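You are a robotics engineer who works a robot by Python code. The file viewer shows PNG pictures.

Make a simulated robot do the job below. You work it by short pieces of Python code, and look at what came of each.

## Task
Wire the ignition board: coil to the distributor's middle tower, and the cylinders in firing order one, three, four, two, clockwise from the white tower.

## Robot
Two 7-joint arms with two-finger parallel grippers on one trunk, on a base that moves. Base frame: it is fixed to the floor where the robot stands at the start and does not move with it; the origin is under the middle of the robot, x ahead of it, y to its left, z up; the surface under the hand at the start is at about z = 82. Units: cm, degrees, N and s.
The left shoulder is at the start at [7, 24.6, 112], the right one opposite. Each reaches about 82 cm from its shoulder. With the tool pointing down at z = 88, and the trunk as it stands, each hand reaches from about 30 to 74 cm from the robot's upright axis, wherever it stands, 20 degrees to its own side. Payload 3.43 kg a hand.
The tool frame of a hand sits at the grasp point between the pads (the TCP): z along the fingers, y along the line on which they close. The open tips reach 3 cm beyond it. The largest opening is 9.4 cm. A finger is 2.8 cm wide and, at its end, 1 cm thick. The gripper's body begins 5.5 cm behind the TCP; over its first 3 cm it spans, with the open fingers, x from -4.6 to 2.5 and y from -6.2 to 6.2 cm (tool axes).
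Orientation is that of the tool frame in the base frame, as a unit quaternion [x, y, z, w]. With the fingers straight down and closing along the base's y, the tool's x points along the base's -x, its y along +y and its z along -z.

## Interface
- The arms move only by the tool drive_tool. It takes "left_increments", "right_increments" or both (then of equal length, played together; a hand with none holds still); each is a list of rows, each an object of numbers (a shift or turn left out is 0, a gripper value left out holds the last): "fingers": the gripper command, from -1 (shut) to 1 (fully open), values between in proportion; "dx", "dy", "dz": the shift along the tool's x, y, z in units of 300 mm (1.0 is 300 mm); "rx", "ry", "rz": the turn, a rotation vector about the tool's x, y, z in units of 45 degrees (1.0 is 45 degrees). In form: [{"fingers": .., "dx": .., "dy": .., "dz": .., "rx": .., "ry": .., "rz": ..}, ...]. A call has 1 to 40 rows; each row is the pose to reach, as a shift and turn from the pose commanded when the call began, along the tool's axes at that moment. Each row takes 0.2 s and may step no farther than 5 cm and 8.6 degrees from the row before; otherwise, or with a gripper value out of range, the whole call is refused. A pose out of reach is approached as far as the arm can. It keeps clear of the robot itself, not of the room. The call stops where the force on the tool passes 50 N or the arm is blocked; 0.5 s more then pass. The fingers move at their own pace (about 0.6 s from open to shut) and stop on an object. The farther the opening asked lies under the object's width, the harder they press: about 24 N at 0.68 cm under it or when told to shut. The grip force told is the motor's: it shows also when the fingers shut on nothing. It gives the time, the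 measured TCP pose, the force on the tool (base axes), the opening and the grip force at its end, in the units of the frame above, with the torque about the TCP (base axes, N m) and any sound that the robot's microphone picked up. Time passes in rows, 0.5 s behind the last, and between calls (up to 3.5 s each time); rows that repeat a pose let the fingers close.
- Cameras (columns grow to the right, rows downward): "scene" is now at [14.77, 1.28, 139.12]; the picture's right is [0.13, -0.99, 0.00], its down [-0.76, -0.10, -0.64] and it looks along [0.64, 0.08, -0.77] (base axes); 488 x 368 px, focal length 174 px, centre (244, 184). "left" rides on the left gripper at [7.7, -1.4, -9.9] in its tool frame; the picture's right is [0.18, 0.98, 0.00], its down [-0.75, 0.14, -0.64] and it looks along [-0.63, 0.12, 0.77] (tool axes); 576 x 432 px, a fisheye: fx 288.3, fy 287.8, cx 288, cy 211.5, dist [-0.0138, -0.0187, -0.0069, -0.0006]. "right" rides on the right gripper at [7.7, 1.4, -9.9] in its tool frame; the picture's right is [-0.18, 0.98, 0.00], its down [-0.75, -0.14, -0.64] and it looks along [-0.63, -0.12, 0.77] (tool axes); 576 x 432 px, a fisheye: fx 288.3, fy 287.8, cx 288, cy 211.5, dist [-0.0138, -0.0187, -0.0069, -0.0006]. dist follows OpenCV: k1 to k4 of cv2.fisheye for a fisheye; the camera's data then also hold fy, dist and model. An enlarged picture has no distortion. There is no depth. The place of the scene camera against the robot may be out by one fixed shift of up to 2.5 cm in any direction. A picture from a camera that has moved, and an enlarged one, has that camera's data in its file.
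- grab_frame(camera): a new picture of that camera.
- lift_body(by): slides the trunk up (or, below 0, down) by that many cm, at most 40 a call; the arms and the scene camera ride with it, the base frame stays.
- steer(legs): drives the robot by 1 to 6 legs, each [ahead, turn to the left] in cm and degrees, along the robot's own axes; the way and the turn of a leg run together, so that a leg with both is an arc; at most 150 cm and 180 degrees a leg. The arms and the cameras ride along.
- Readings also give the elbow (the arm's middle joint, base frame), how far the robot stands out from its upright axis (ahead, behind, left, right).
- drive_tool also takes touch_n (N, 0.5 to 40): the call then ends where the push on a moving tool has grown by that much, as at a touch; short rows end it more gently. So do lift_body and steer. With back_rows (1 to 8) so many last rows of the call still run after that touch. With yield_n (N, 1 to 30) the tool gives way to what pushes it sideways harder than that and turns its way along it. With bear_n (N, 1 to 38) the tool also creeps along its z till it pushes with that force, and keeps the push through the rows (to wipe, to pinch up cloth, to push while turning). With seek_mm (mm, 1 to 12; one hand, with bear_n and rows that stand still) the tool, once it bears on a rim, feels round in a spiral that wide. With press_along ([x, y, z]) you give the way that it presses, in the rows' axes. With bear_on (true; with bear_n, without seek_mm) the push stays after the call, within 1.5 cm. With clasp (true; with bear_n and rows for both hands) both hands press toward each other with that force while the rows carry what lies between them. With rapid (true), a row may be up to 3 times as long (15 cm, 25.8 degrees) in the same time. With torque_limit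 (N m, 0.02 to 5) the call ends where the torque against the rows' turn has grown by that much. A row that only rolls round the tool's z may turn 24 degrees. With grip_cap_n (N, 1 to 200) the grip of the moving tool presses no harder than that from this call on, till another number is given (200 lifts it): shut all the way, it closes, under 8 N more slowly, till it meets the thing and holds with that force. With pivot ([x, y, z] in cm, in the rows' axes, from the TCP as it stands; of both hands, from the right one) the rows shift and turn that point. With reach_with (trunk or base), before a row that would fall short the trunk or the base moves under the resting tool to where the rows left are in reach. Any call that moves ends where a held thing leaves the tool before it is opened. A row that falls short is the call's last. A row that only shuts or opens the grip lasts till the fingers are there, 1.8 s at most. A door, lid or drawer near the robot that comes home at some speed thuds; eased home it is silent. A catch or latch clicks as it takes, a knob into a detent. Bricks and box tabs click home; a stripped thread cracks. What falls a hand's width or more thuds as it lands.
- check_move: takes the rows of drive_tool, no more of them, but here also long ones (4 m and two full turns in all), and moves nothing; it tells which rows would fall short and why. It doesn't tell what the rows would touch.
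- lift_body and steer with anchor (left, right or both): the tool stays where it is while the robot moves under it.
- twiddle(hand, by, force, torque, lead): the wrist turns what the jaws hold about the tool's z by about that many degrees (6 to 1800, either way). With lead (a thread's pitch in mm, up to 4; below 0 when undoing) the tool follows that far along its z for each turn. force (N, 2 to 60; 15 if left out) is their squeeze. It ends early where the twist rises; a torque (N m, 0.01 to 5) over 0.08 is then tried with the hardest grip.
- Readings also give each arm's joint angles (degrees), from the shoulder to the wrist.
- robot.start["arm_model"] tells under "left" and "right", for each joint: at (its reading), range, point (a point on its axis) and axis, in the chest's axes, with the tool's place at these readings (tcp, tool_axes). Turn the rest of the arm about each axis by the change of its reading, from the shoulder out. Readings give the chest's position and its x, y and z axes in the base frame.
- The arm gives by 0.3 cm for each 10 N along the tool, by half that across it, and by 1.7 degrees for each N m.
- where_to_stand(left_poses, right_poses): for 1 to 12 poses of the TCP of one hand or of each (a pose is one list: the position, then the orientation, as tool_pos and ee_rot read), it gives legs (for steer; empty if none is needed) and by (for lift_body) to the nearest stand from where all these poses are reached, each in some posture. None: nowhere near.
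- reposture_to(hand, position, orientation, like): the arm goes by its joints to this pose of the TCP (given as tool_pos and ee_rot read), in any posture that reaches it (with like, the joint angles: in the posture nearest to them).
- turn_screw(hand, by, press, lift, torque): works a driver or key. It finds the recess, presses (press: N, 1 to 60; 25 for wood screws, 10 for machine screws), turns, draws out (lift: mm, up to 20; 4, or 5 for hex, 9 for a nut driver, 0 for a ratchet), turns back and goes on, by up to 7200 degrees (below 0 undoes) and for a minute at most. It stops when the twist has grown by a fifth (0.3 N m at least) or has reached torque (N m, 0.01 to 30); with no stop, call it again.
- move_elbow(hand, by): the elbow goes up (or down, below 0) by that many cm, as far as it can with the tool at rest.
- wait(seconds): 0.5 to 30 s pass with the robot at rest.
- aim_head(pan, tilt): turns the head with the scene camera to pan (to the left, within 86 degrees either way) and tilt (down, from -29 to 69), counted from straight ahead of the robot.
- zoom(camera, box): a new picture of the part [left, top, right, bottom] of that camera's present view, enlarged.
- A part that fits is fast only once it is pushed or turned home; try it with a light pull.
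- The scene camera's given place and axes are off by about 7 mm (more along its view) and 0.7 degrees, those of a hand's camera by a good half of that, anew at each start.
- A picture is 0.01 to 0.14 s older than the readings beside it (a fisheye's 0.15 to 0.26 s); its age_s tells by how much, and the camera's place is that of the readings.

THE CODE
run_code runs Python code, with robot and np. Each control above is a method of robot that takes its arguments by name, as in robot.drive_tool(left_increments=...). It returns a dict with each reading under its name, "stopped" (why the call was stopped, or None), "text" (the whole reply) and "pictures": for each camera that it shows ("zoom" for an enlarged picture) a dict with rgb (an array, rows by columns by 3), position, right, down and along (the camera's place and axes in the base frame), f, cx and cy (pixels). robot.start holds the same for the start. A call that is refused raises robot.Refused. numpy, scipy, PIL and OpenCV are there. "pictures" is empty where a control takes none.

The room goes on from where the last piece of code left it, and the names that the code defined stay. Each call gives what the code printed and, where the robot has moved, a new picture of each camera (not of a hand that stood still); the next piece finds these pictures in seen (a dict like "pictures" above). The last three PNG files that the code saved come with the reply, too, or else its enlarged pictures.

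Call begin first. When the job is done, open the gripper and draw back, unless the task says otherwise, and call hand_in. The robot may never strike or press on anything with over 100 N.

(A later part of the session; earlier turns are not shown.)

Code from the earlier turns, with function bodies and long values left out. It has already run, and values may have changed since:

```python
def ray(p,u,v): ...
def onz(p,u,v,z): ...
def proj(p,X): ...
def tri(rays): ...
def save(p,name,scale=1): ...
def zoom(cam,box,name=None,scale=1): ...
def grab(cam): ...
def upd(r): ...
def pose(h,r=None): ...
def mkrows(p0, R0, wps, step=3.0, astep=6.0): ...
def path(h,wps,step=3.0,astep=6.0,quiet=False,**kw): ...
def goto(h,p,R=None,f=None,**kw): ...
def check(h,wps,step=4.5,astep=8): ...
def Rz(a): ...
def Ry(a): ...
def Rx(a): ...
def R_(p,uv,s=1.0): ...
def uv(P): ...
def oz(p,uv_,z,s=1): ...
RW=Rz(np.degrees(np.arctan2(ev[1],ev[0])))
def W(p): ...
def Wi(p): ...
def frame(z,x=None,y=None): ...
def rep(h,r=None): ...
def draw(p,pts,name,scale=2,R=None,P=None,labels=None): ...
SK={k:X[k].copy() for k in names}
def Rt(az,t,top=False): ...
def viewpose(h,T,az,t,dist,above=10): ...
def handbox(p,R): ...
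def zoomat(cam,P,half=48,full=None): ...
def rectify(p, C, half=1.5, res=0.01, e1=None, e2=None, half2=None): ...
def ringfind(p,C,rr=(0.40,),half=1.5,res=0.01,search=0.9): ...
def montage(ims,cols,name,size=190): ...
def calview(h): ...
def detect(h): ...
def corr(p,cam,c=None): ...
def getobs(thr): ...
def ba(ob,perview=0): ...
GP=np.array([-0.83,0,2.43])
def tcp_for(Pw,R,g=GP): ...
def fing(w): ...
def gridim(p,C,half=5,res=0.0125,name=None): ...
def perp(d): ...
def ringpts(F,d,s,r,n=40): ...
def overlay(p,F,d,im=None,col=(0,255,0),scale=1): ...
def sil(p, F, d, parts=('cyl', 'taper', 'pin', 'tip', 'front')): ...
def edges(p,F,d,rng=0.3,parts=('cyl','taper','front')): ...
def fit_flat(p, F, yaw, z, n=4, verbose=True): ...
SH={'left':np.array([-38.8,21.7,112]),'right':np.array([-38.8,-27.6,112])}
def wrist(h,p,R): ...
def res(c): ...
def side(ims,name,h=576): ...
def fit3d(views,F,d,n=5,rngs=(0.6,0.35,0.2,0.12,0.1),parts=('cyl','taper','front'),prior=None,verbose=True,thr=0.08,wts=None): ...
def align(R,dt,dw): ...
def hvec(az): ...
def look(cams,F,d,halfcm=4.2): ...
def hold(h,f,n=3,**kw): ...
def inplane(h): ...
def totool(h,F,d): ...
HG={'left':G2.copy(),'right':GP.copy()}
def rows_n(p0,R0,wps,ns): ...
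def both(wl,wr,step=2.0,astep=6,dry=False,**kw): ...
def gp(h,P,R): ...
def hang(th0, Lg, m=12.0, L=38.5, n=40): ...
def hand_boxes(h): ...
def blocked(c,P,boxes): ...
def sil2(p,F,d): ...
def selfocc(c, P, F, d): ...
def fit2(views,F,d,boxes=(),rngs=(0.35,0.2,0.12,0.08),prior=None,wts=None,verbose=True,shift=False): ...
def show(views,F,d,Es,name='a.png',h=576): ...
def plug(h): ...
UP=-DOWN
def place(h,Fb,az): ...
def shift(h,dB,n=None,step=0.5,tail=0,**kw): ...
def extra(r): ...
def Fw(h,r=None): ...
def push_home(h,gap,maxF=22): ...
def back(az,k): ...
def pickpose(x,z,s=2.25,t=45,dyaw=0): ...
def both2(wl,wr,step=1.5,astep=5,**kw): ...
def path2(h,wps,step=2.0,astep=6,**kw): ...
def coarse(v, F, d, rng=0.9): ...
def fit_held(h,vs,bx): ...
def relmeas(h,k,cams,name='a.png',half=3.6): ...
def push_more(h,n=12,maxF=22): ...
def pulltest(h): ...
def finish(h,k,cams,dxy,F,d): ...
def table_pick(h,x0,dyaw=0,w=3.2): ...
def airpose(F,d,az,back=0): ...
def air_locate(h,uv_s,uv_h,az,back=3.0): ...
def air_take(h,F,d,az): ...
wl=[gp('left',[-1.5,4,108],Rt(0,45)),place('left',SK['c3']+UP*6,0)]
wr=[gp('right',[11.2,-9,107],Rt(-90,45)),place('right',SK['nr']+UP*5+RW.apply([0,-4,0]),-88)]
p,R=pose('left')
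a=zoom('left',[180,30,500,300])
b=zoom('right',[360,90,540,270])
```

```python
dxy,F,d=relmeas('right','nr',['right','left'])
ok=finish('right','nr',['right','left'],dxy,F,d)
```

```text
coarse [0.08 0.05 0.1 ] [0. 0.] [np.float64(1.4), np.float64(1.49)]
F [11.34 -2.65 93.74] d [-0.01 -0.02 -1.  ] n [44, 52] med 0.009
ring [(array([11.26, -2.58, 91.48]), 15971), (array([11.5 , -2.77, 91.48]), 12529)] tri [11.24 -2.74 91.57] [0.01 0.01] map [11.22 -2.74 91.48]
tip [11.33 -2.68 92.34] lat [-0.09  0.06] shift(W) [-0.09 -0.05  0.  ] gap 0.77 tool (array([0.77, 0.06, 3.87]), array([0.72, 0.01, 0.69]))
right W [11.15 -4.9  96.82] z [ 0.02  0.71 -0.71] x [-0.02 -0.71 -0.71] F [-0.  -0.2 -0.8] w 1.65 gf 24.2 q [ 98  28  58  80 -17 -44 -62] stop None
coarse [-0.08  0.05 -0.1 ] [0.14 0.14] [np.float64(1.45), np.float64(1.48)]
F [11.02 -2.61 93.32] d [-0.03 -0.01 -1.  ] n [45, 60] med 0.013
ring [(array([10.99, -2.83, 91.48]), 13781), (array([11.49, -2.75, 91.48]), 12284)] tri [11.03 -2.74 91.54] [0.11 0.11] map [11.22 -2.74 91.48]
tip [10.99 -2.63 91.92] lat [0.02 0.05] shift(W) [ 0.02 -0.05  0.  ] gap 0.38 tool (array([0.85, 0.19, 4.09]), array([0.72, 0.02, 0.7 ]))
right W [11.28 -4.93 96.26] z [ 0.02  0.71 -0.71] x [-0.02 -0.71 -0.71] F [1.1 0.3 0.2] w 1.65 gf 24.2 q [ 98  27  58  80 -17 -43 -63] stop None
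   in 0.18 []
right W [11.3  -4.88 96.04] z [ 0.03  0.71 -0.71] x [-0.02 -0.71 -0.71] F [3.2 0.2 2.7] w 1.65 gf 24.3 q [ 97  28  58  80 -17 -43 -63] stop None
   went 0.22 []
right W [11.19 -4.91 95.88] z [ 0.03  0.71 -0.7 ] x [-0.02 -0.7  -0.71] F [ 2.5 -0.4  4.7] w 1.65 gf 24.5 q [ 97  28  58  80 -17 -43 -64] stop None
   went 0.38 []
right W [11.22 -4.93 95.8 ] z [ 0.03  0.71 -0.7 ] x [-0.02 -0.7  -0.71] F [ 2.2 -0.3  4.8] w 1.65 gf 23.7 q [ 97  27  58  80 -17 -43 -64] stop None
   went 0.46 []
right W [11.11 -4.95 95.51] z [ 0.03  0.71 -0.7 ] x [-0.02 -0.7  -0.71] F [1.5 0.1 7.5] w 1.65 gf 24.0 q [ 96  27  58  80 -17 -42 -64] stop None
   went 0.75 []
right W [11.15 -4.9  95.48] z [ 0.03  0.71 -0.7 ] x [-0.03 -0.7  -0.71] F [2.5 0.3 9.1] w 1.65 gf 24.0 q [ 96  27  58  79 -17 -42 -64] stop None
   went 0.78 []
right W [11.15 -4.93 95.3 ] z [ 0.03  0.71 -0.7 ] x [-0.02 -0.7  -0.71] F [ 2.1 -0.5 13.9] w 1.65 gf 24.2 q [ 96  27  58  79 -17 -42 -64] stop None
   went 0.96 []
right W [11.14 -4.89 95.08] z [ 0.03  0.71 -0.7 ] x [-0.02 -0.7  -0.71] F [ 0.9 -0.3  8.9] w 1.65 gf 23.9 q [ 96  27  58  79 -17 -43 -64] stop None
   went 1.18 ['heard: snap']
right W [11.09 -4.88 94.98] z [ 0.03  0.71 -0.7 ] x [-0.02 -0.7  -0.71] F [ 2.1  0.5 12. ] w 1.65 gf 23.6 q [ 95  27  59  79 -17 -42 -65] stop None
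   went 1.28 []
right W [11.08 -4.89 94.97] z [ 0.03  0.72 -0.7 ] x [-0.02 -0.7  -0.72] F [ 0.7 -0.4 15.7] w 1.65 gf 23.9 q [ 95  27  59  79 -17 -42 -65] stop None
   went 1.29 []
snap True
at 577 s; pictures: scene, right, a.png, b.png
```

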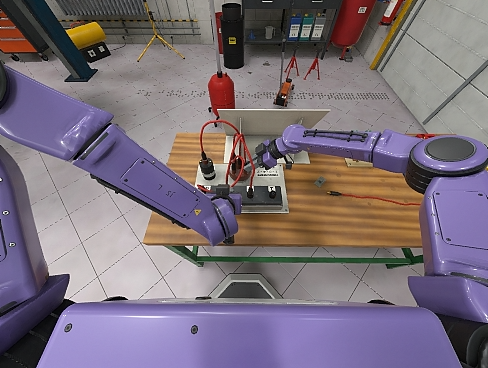

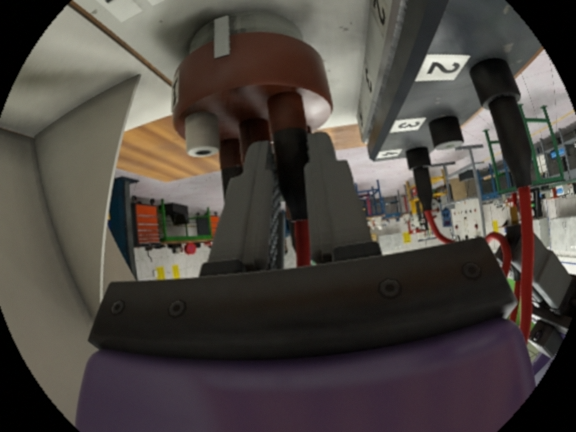

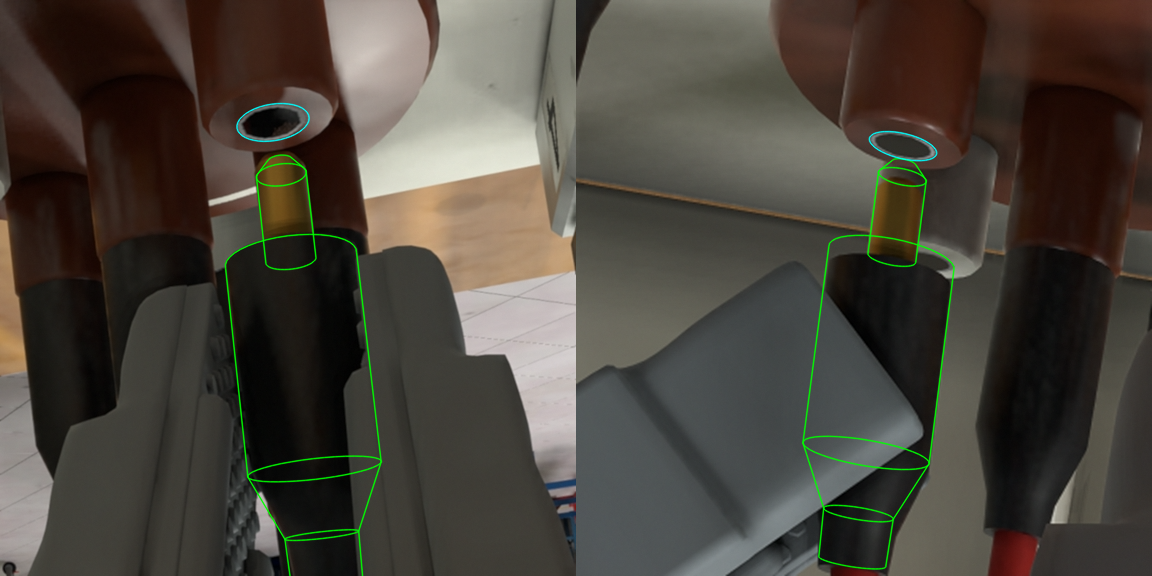

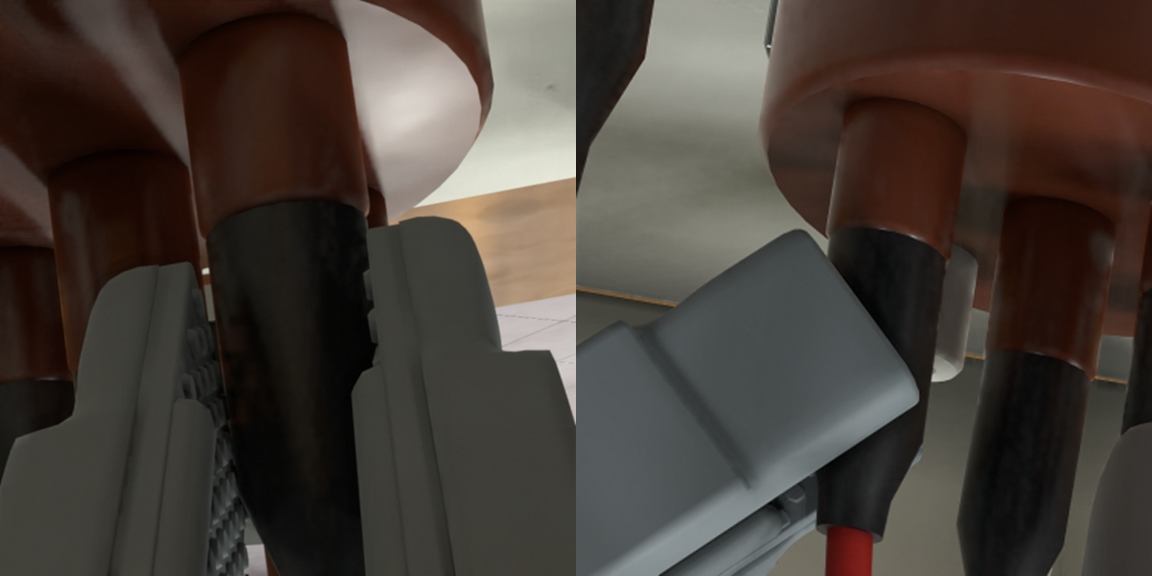

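```python
pulltest('right')
hold('right',fing(2.7),3)
shift('right',hvec(-88)*5+UP*1.5,step=0.8)
HG['right']=GP.copy()
path2('right',[gp('right',[10,-14,101],Rt(-90,45)),gp('right',[4,-15,102],Rt(-90,45))+(1.0,)],step=1.5)
a=zoom('right',[190,50,420,270]); b=zoom('scene',[180,125,280,215])
side([a['rgb'],b['rgb']],'a.png',h=700)
```

```text
right W [11.08 -4.88 94.97] z [ 0.03  0.71 -0.7 ] x [-0.02 -0.7  -0.71] F [1.7 0.4 9.7] w 1.65 gf 24.1 q [ 95  27  59  79 -17 -42 -65] stop None
right W [11.1  -4.86 94.99] z [ 0.02  0.71 -0.7 ] x [-0.02 -0.7  -0.71] F [2.7 3.3 2. ] w 1.65 gf 24.0 q [ 96  27  58  79 -17 -42 -64] stop None
right W [11.1  -4.85 95.  ] z [ 0.02  0.71 -0.71] x [-0.02 -0.71 -0.71] F [2.  0.3 0.6] w 1.65 gf 23.9 q [ 96  27  58  79 -17 -42 -64] stop None
right W [11.1  -4.84 95.  ] z [ 0.02  0.7  -0.71] x [-0.02 -0.71 -0.71] F [ 2.7  0.5 -1. ] w 1.65 gf 24.0 q [ 96  27  58  79 -17 -42 -64] stop None
right W [11.1  -4.84 95.01] z [ 0.02  0.71 -0.71] x [-0.02 -0.71 -0.71] F [ 2.6  1.1 -0.7] w 1.65 gf 23.8 q [ 96  27  58  79 -17 -42 -64] stop None
right W [11.24 -4.83 94.95] z [ 0.02  0.7  -0.71] x [-0.02 -0.71 -0.7 ] F [-0.9  0.1 -4.3] w 1.65 gf 23.6 q [ 96  27  58  79 -17 -43 -64] stop None
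   pull -4.3 rose -0.02
right W [11.21 -4.85 94.94] z [ 0.02  0.71 -0.71] x [-0.02 -0.71 -0.71] F [1.1 0.  3.2] w 1.65 gf 24.2 q [ 96  27  58  79 -17 -42 -64] stop None
right W [11.21 -4.85 94.94] z [ 0.02  0.71 -0.71] x [-0.02 -0.71 -0.71] F [2.6 0.8 1.2] w 1.65 gf 23.8 q [ 96  27  58  79 -17 -42 -64] stop None
right W [11.17 -4.86 95.04] z [ 0.02  0.71 -0.71] x [-0.02 -0.71 -0.71] F [ 0.8 -0.2  0.5] w 2.65 gf 0.1 q [ 96  27  58  79 -17 -42 -64] stop None
right W [11.02 -9.97 96.6 ] z [ 0.02  0.71 -0.71] x [-0.02 -0.71 -0.71] F [ 0.5 -0.2  0.3] w 2.65 gf 0.1 q [ 99  35  57  83 -16 -46 -66] stop None
right W [  4.09 -17.23 103.01] z [-0.    0.71 -0.71] x [ 0.   -0.71 -0.71] F [0.3 0.  0. ] w 9.34 gf 0.0 q [113  55  53 105 -21 -53 -59] stop None
at 591 s; pictures: scene, right, a.png
```

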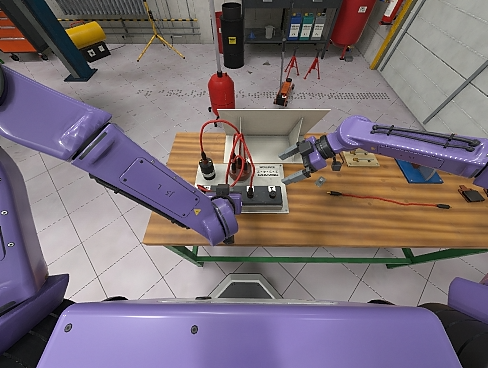

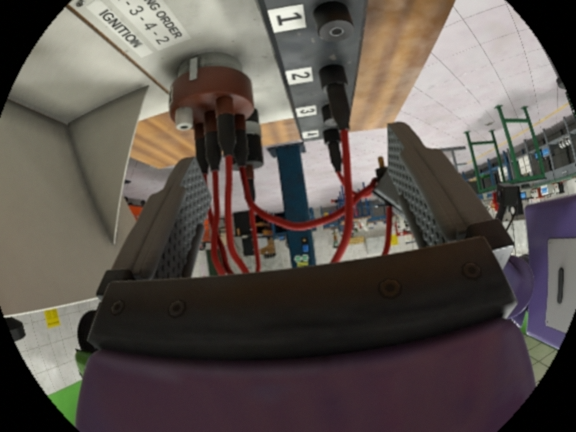

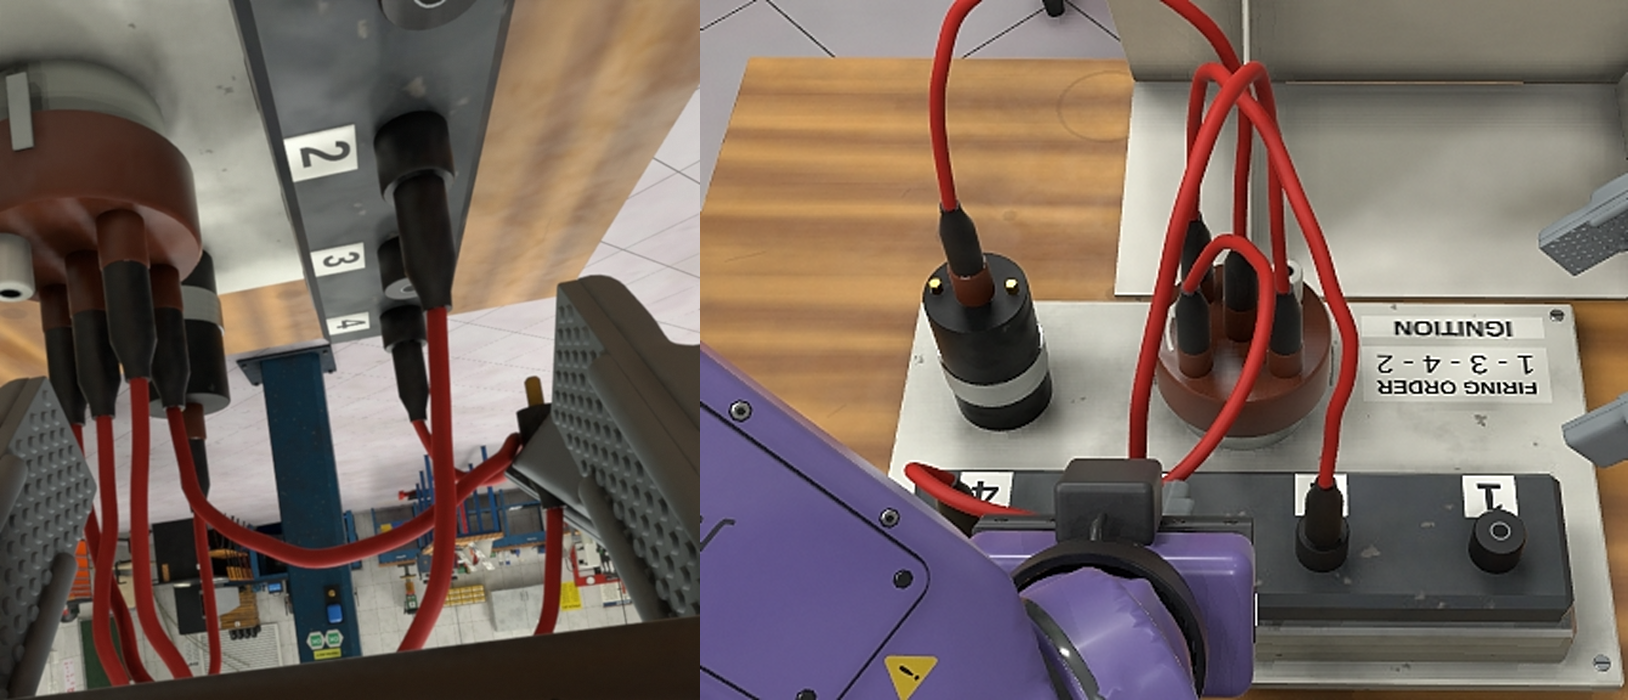

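```python
path2('left',[place('left',SK['c3']+UP*6.5+RW.apply([0.5,0.5,0]),0),place('left',SK['c3']+UP*11+RW.apply([1.5,1.5,0]),0)],step=0.6,touch_n=5)
a=zoom('right',[190,70,420,290]); b=zoom('scene',[180,115,280,205])
side([a['rgb'],b['rgb']],'a.png',h=600)
```

```text
left W [ -0.15   5.28 105.97] z [ 0.72 -0.   -0.69] x [-0.69  0.   -0.72] F [ 0.2 -0.   0.4] w 1.59 gf 24.1 q [ 141   19   44  135 -104  -66  142] stop None
at 595 s; pictures: scene, left, a.png
```

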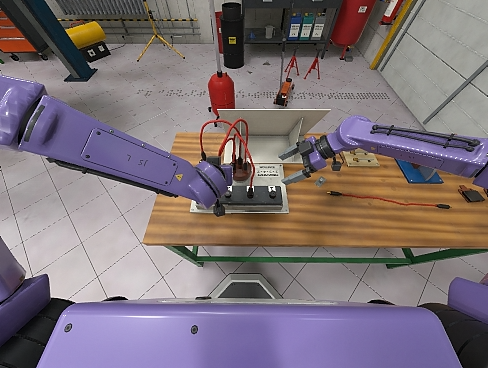

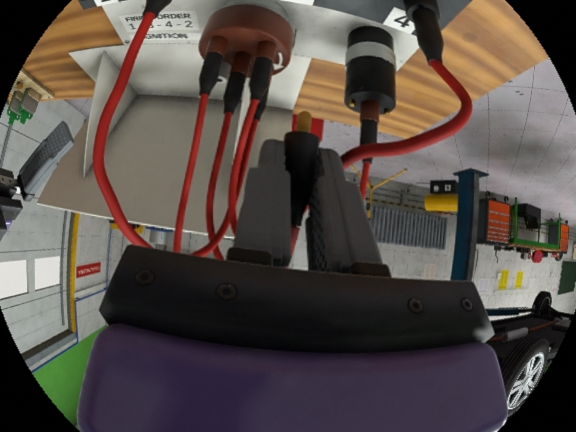

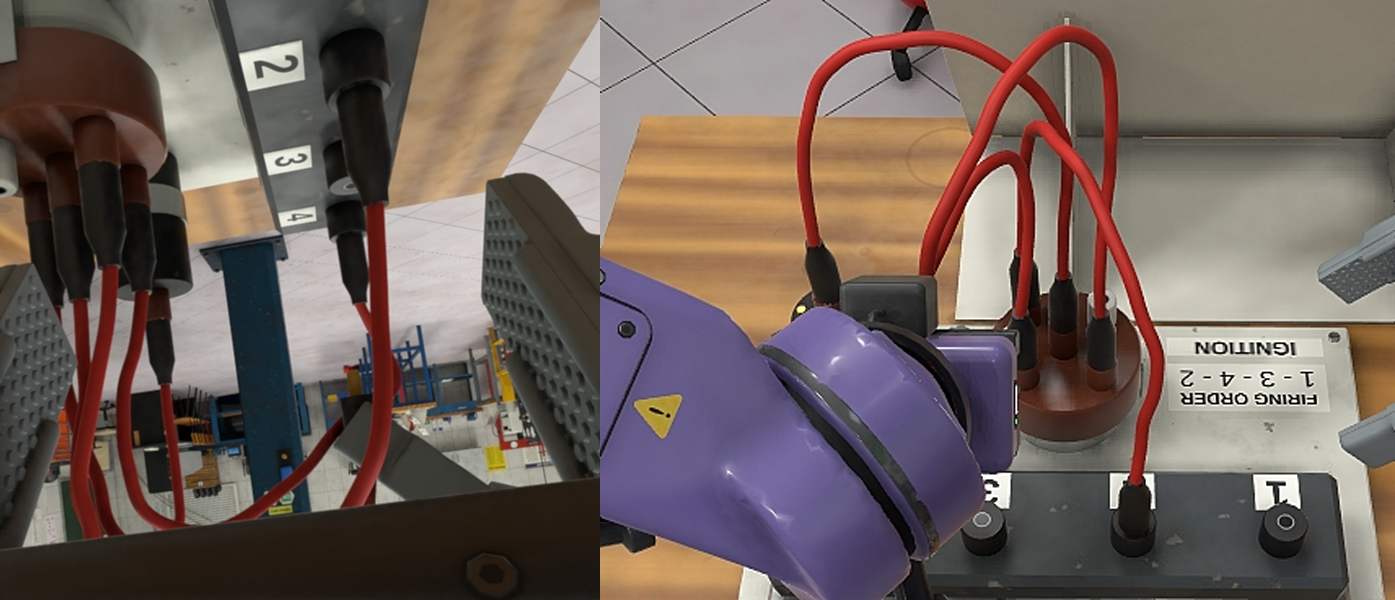

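```python
path2('left',[place('left',SK['c3']+UP*14+RW.apply([0.5,0,0]),0),place('left',SK['c3']+UP*13+RW.apply([-5,-3,0]),5)],step=0.7,touch_n=5)
upd(robot.wait(seconds=1))
a=zoom('right',[190,70,420,290]); b=zoom('left',[150,0,520,290])
side([a['rgb'],b['rgb']],'a.png',h=600)
```

```text
left W [ -6.32   1.01 108.26] z [ 0.72 -0.06 -0.69] x [-0.69  0.06 -0.72] F [-1.5  0.3  0.3] w 1.59 gf 24.4 q [146  14  54 141 -95 -69 146] stop None
at 601 s; pictures: scene, left, a.png
```

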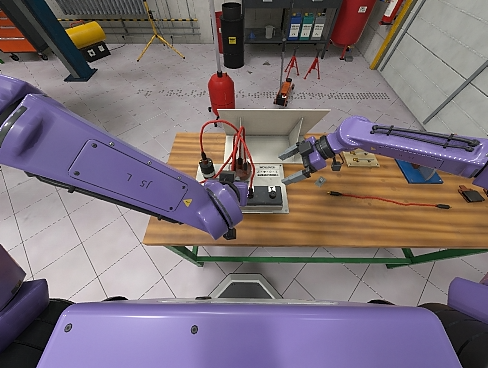

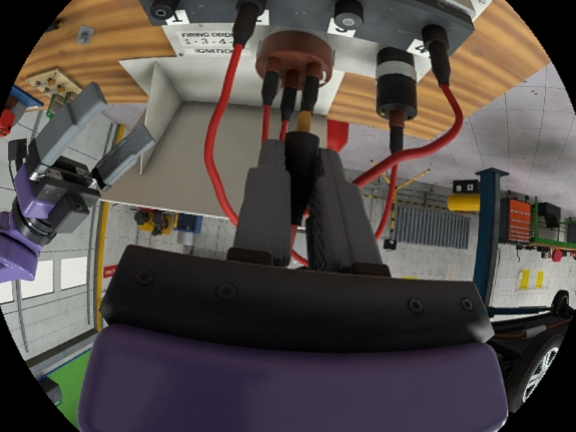

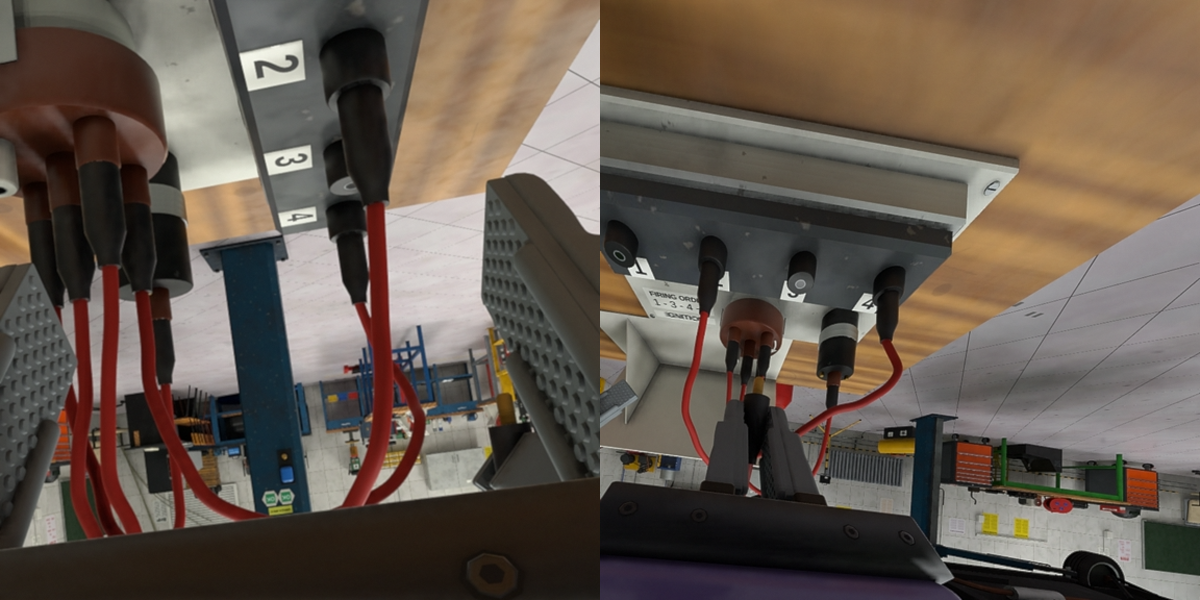

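```python
path2('right',[gp('right',[6.5,-15,100],Rt(-100,45))],step=1.5)
path2('left',[place('left',SK['c3']+UP*3+RW.apply([-6.5,-3,0]),3),place('left',SK['c3']+UP*2.4+RW.apply([-2.5,-0.5,0]),0),place('left',SK['c3']+UP*2.3,0)],step=0.7,touch_n=5)
dxy,F,d=relmeas('left','c3',['left','right'])
```

```text
right W [  6.73 -17.33 101.26] z [-0.13  0.7  -0.71] x [ 0.12 -0.7  -0.71] F [-0.9  0.2 -0.2] w 9.34 gf 0.0 q [105  48  57  90 -12 -66 -68] stop None
left W [-1.69  4.14 97.55] z [ 0.72  0.   -0.69] x [-0.69  0.   -0.72] F [-0.6 -0.1  1.3] w 1.59 gf 24.3 q [ 130    5   38  132 -116  -69  162] stop None
coarse [-0.    0.08  0.1 ] [0.01 0.01] [np.float64(1.5), np.float64(1.47)]
F [-0.21  4.27 94.04] d [ 0.  0. -1.] n [35, 50] med 0.01
ring [(array([ 0.09,  4.09, 91.57]), 13741), (array([ 0.01,  4.06, 91.57]), 9605)] tri [ 0.02  4.07 91.59] [0.02 0.02] map [-0.04  3.97 91.57]
tip [-0.2   4.27 92.64] lat [0.22 0.16] shift(W) [ 0.21 -0.2   0.  ] gap 1.05 tool (array([1.49, 0.12, 3.5 ]), array([ 0.72, -0.  ,  0.7 ]))
at 609 s; pictures: scene, right, left, a.png
```

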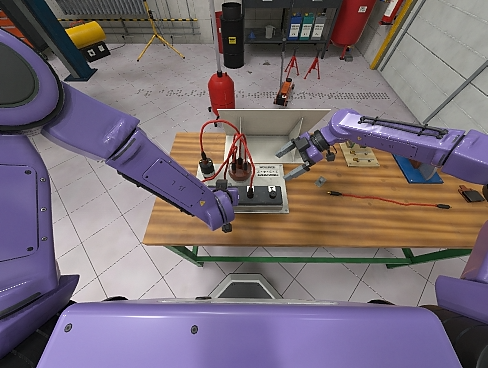

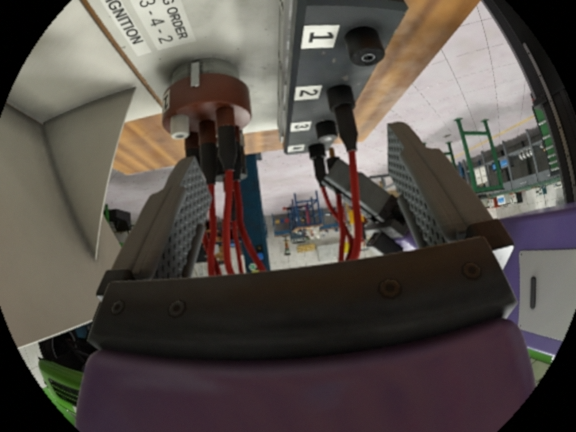

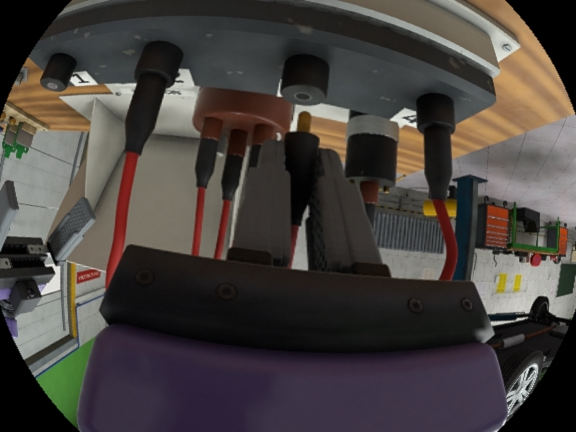

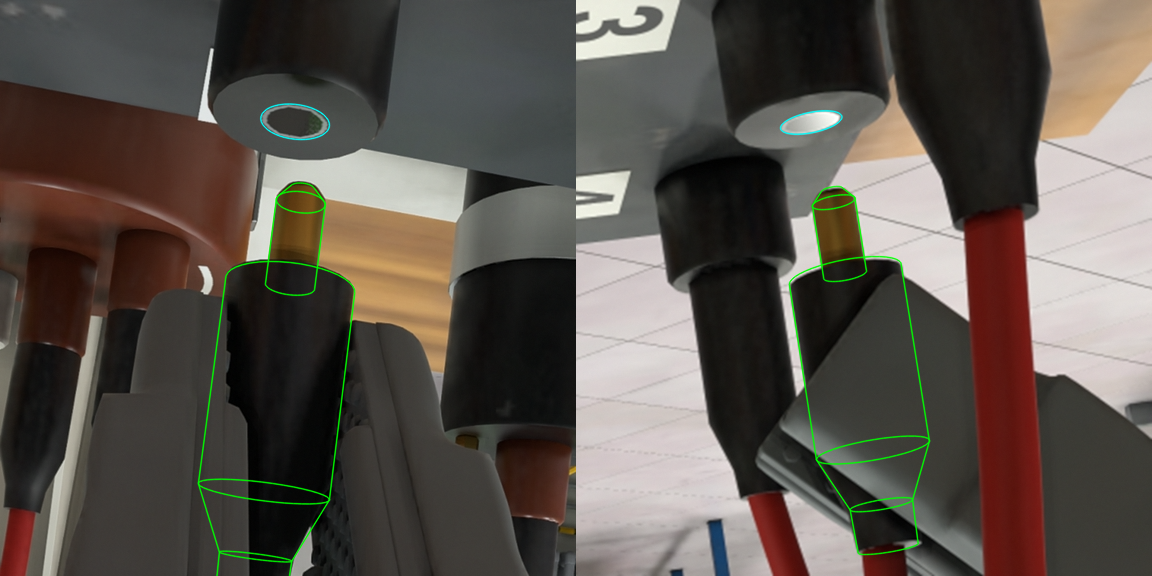

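```python
ok=finish('left','c3',['left','right'],dxy,F,d)
```

```text
left W [-1.6   3.8  96.89] z [ 0.72  0.   -0.7 ] x [-0.7   0.   -0.72] F [-0.4 -0.4  0. ] w 1.59 gf 24.3 q [ 129    4   38  131 -116  -69  162] stop None
coarse [0.14 0.06 0.06] [0.1 0.1] [np.float64(1.5), np.float64(1.44)]
F [ 0.04  3.99 93.4 ] d [ 0.01 -0.09 -1.  ] n [37, 49] med 0.017
ring [(array([-0.4 ,  3.84, 91.57]), 12071), (array([ 0.02,  4.07, 91.57]), 9586)] tri [-0.    3.92 91.5 ] [0.12 0.12] map [-0.04  3.97 91.57]
tip [ 0.07  3.87 92.  ] lat [-0.02 -0.  ] shift(W) [-0.01  0.02  0.  ] gap 0.5 tool (array([1.37, 0.18, 3.61]), array([ 0.71, -0.09,  0.7 ]))
left W [-1.51  3.86 96.03] z [ 0.72  0.   -0.69] x [-0.69  0.   -0.72] F [-1.8  0.6  1.9] w 1.59 gf 24.0 q [ 128    3   37  130 -117  -70  164] stop None
   in 0.36 []
left W [-1.56  3.92 95.9 ] z [ 0.72  0.   -0.69] x [-0.69  0.   -0.72] F [-0.3  0.2  3.6] w 1.59 gf 24.4 q [ 127    3   37  130 -118  -70  164] stop None
   went 0.13 []
left W [-1.41  3.91 95.82] z [ 0.72  0.   -0.69] x [-0.69  0.   -0.72] F [-1.5  0.3  2.9] w 1.59 gf 23.7 q [ 127    3   37  130 -118  -70  164] stop None
   went 0.21 []
left W [-1.64  3.78 95.54] z [ 0.72  0.   -0.69] x [-0.69  0.   -0.72] F [-0.7 -0.3  7.5] w 1.59 gf 23.8 q [ 127    3   37  130 -118  -70  165] stop None
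   went 0.49 []
left W [-1.59  3.86 95.37] z [ 0.73  0.   -0.69] x [-0.69  0.   -0.73] F [-2.2  1.2 10.4] w 1.59 gf 23.8 q [ 126    3   37  130 -118  -70  165] stop None
   went 0.66 []
left W [-1.67  3.91 95.24] z [ 0.73  0.   -0.69] x [-0.69  0.   -0.73] F [-1.2  2.   9.5] w 1.59 gf 24.1 q [ 126    2   36  129 -118  -71  165] stop None
   went 0.79 []
left W [-1.54  3.86 95.  ] z [ 0.73  0.   -0.69] x [-0.69  0.   -0.73] F [ 0.1  2.3 11.2] w 1.59 gf 23.8 q [ 126    2   36  129 -119  -71  166] stop None
   went 1.03 ['heard: snap']
left W [-1.56  3.85 94.99] z [ 0.73  0.   -0.68] x [-0.68  0.   -0.73] F [ 1.1  2.4 16.1] w 1.59 gf 23.5 q [ 125    2   36  129 -119  -71  166] stop None
   went 1.04 []
snap True
at 618 s; pictures: scene, left, a.png, b.png
```

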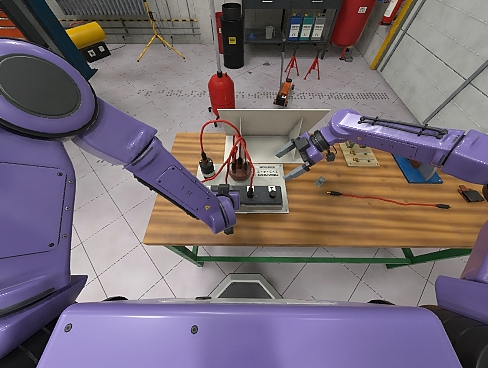

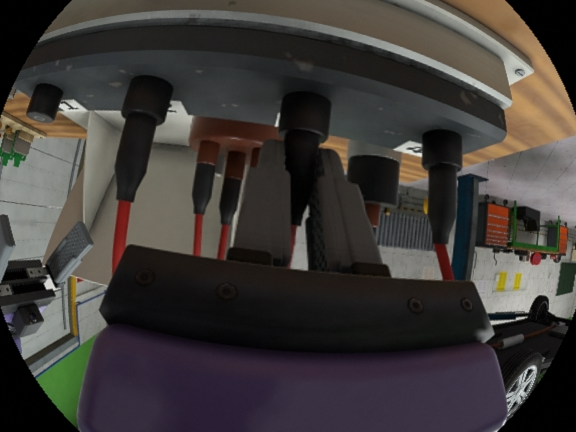

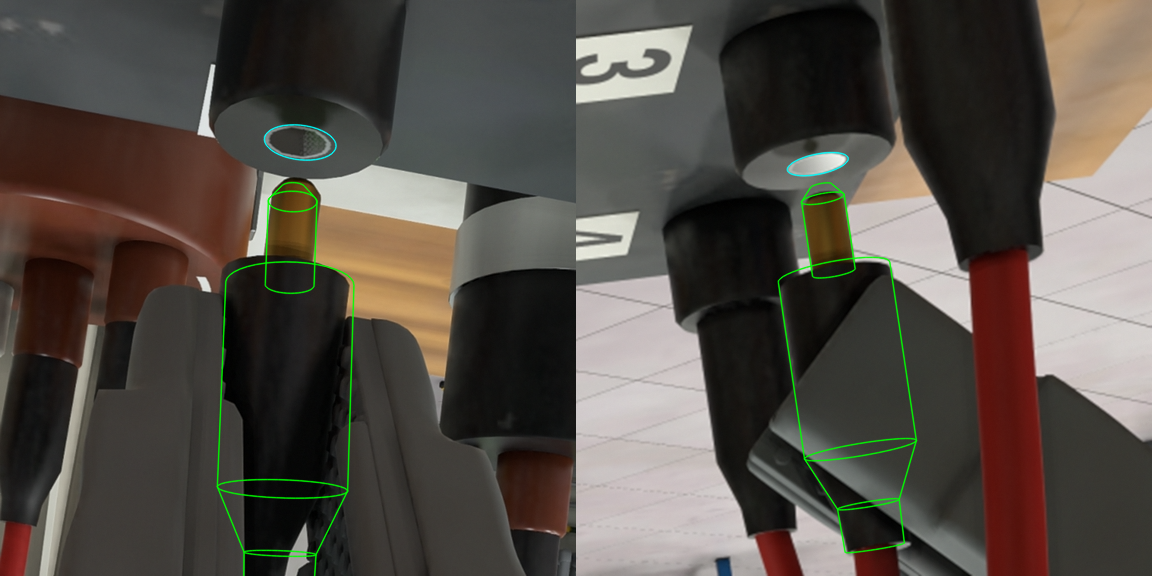

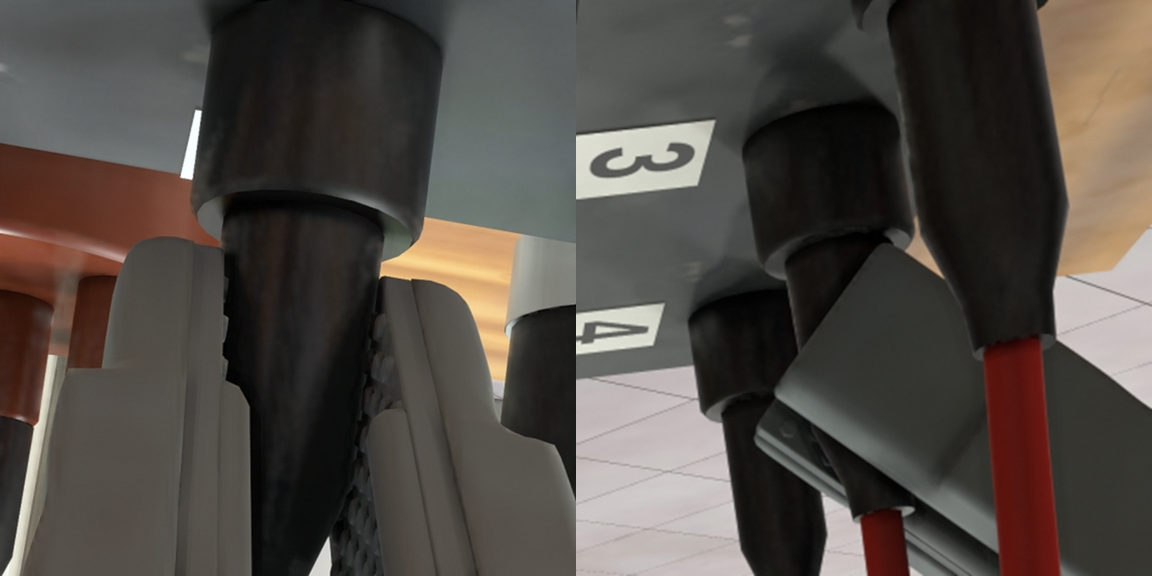

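```python
pulltest('left')
hold('left',fing(3.2),3)
HG['left']=GP.copy()
path2('left',[gp('left',[-5.5,3.5,94.8],Rt(6,45)),gp('left',[-9,-2,98],Rt(25,45)),gp('left',[-11,-8,106],Rt(60,40)),gp('left',[-11,-6,118],Rt(85,35))],step=1.5)
path2('right',[gp('right',[3,-28,106],Rt(-95,40)),gp('right',[-1,-50,114],Rt(-90,5))],step=2.2)
zoom('scene',[170,100,320,220],'a.png',2);
```

```text
left W [-1.52  3.86 95.  ] z [ 0.72  0.   -0.69] x [-0.69  0.   -0.72] F [-1.1  0.1  4.5] w 1.59 gf 23.8 q [ 126    2   36  129 -119  -70  165] stop None
left W [-1.49  3.86 95.01] z [ 0.72  0.   -0.7 ] x [-0.7   0.   -0.72] F [-2.9  0.  -1.3] w 1.59 gf 24.1 q [ 126    3   36  129 -118  -70  165] stop None
left W [-1.59  3.85 95.02] z [ 0.71  0.   -0.7 ] x [-0.7   0.   -0.71] F [-2.3 -0.4 -3.8] w 1.59 gf 23.9 q [ 126    3   36  129 -118  -70  164] stop None
   pull -3.8 rose 0.03
left W [-1.63  3.85 95.01] z [ 0.72  0.   -0.69] x [-0.69  0.   -0.72] F [-1.9  1.2  7. ] w 1.59 gf 24.1 q [ 126    2   36  129 -119  -70  165] stop None
left W [-1.62  3.85 95.01] z [ 0.72  0.   -0.69] x [-0.69  0.   -0.72] F [-1.6  1.   2.1] w 1.59 gf 23.8 q [ 126    3   36  129 -119  -70  165] stop None
left W [-1.42  3.91 94.96] z [ 0.72  0.   -0.7 ] x [-0.7   0.   -0.72] F [ 0.  -0.3 -0.6] w 3.17 gf 0.0 q [ 126    2   36  129 -119  -70  165] stop None
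Traceback (most recent call last):
  File "code98", line 5, in <module>
    path2('left',[gp('left',[-5.5,3.5,94.8],Rt(6,45)),gp('left',[-9,-2,98],Rt(25,45)),gp('left',[-11,-8,106],Rt(60,40)),gp('left',[-11,-6,118],Rt(85,35))],step=1.5)
    ~~~~~^^^^^^^^^^^^^^^^^^^^^^^^^^^^^^^^^^^^^^^^^^^^^^^^^^^^^^^^^^^^^^^^^^^^^^^^^^^^^^^^^^^^^^^^^^^^^^^^^^^^^^^^^^^^^^^^^^^^^^^^^^^^^^^^^^^^^^^^^^^^^^^^^^^^^^^^^^^
  File "code57", line 14, in path2
    if 'every row' not in t: raise RuntimeError(t)
                             ^^^^^^^^^^^^^^^^^^^^^
RuntimeError: left hand would fall short: row 10, 11, 12, 13, 14, 15, 16 (row 10: joint 4 at its end (1 is at the shoulder); short by 1.3 cm and 4.0 degrees; another posture of the arm reaches the last pose; with reach_with the robot looks for a place from which the rows are in reach)
at 625 s; pictures: scene, left
```

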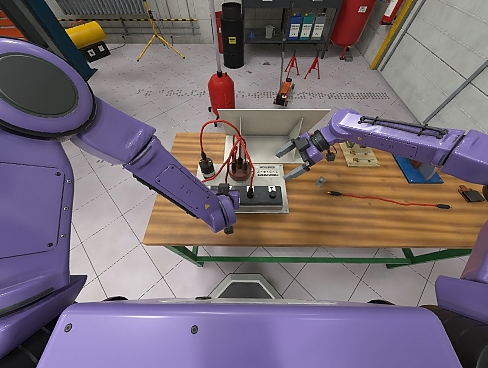

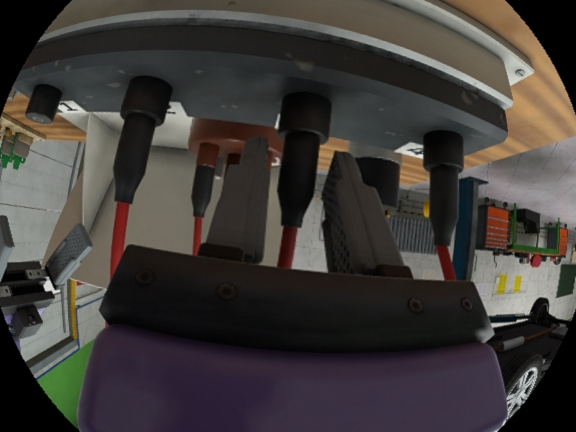

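```python
path2('right',[gp('right',[3,-28,106],Rt(-95,40)),gp('right',[-1,-50,114],Rt(-90,5))],step=2.2)
path2('left',[gp('left',[-5.5,3.5,94.6],Rt(6,45)),gp('left',[-8,-4,95.5],Rt(20,45)),gp('left',[-9,-14,100],Rt(45,42)),gp('left',[-10,-14,110],Rt(75,35)),gp('left',[-9,-8,119],Rt(90,35))],step=1.6)
zoom('scene',[170,100,320,220],'a.png',2);
```

```text
right W [ -1.24 -51.04 116.29] z [ 0.    0.09 -1.  ] x [-0.   -1.   -0.09] F [-0.3 -0.2 -1. ] w 9.34 gf 0.0 q [ 148   82   47   94  -29 -130  -31] stop None
left W [ -8.89  -6.01 120.54] z [ 0.   -0.58 -0.81] x [-0.    0.81 -0.58] F [0.1 0.2 0.1] w 3.17 gf 0.0 q [129  38  77 120 -32 -60   0] stop None
at 635 s; pictures: scene, right, left, a.png
```

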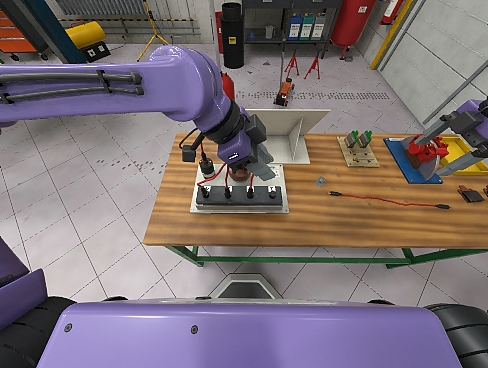

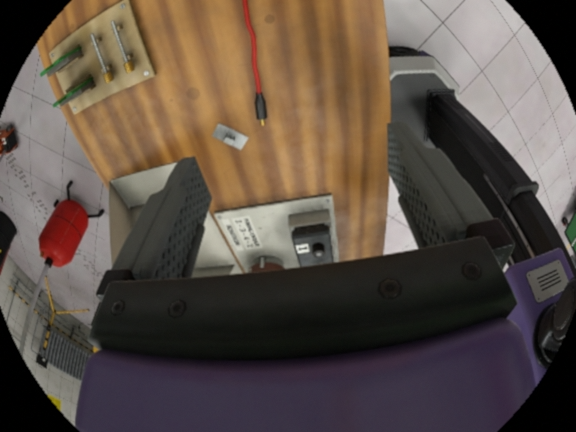

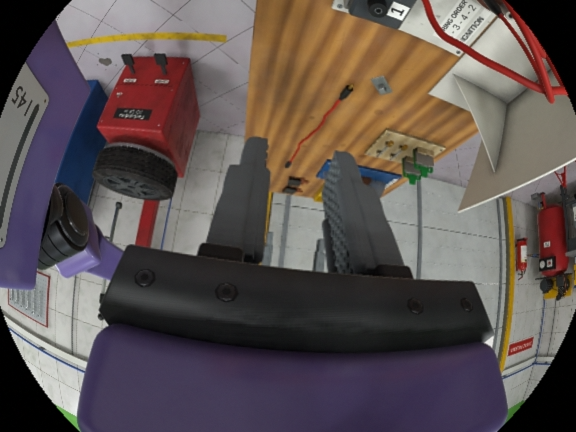

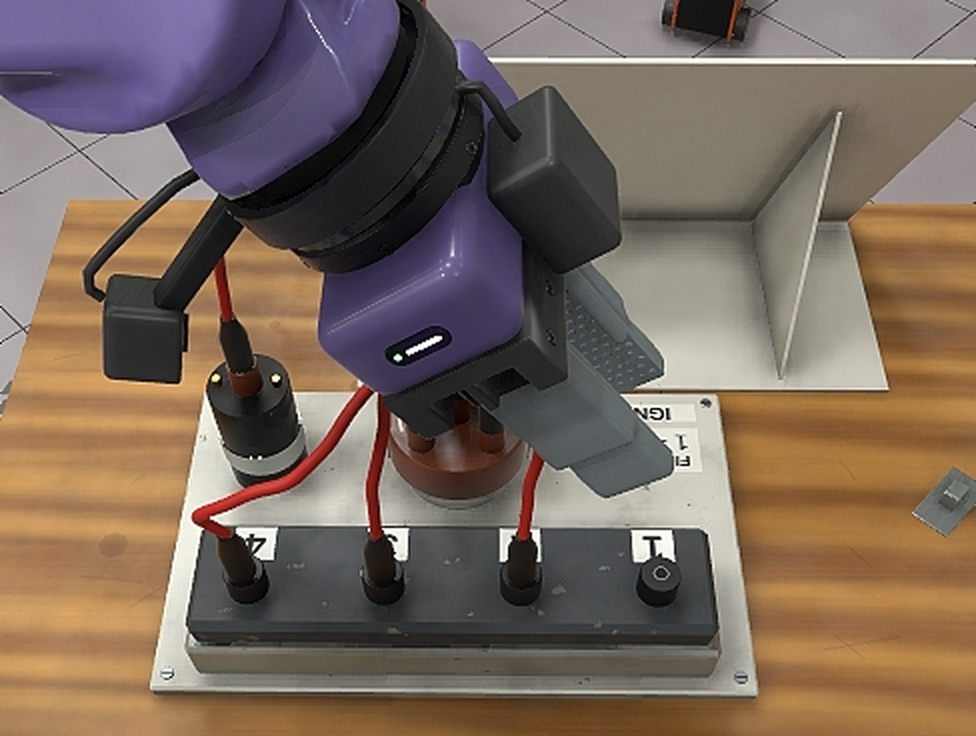

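```python
r=upd(robot.lift_body(by=-5))
for h in SH: SH[h][2]=r['chest position'][2]
w=[gp('right',[-1,-66,105],Rt(-90,-15)),gp('right',[-1,-83.2,92],Rt(-86,-45))+(fing(3.6),)]
c=check('right',w+[gp('right',[-1,-83.2,82.7],Rt(-86,-45))])
if 'every row' in c['text']: path2('right',w,step=2)
```

```text
every row is in reach
right W [ -0.85 -82.06  94.08] z [-0.05 -0.71 -0.71] x [-0.05 -0.7   0.71] F [-0.1 -0.7  0. ] w 3.6 gf 0.1 q [116  72  33  60 -95 -74 -65] stop None
at 641 s; pictures: scene, right, left
```

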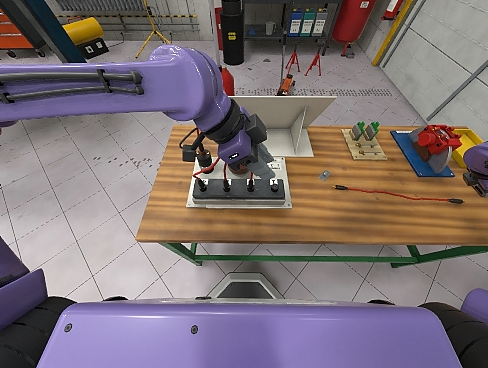

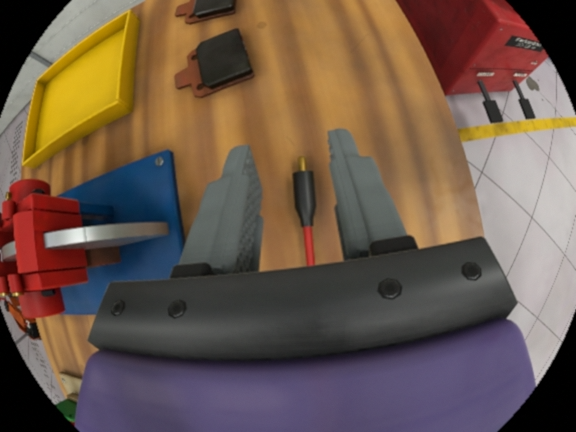

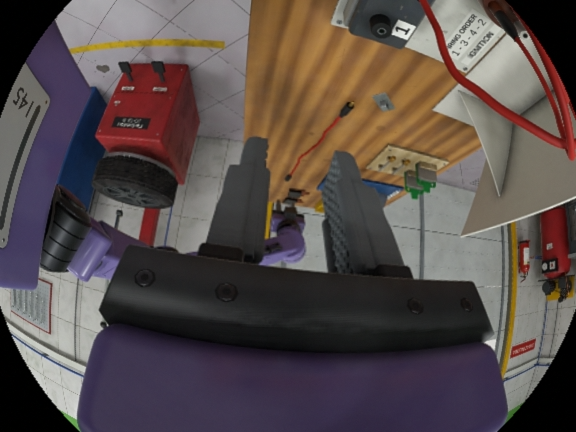

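```python
x=table_pick('right',[-1.2,-85.5,-94],w=3.2)
```

```text
flat [ -1.02 -85.55 -97.35] n 46 mean -0.008 rms 0.019
right W [ -0.49 -82.12  87.69] z [-0.09 -0.7  -0.71] x [-0.09 -0.7   0.71] F [ 0.3 -0.7 -0.3] w 3.19 gf 0.2 q [ 98  64  36  49 -89 -64 -62] stop None
flat [ -1.12 -85.13 -97.56] n 46 mean -0.017 rms 0.026
right W [ -0.8  -81.6   85.97] z [-0.09 -0.7  -0.71] x [-0.1  -0.7   0.71] F [-0.5  0.7 -0.4] w 3.19 gf 0.1 q [ 95  62  35  48 -88 -63 -60] stop None
right W [ -0.7  -81.59  85.08] z [-0.09 -0.7  -0.71] x [-0.1  -0.7   0.71] F [ 0.7 -1.6  0.3] w 3.18 gf 0.0 q [ 93  61  35  46 -87 -61 -60] stop stopped in row 9 (right hand): the force on the tool changed by as much as was asked; the commanded pose now lies on the row's line, as far along as the tool got
grasp pt [ -0.85 -82.72  82.78] F [ -1.12 -85.13 -97.56] corners [array([  1.14, -82.98,  81.98]), array([ -2.83, -82.45,  81.96])]
at 646 s; pictures: scene, right, a.png
```

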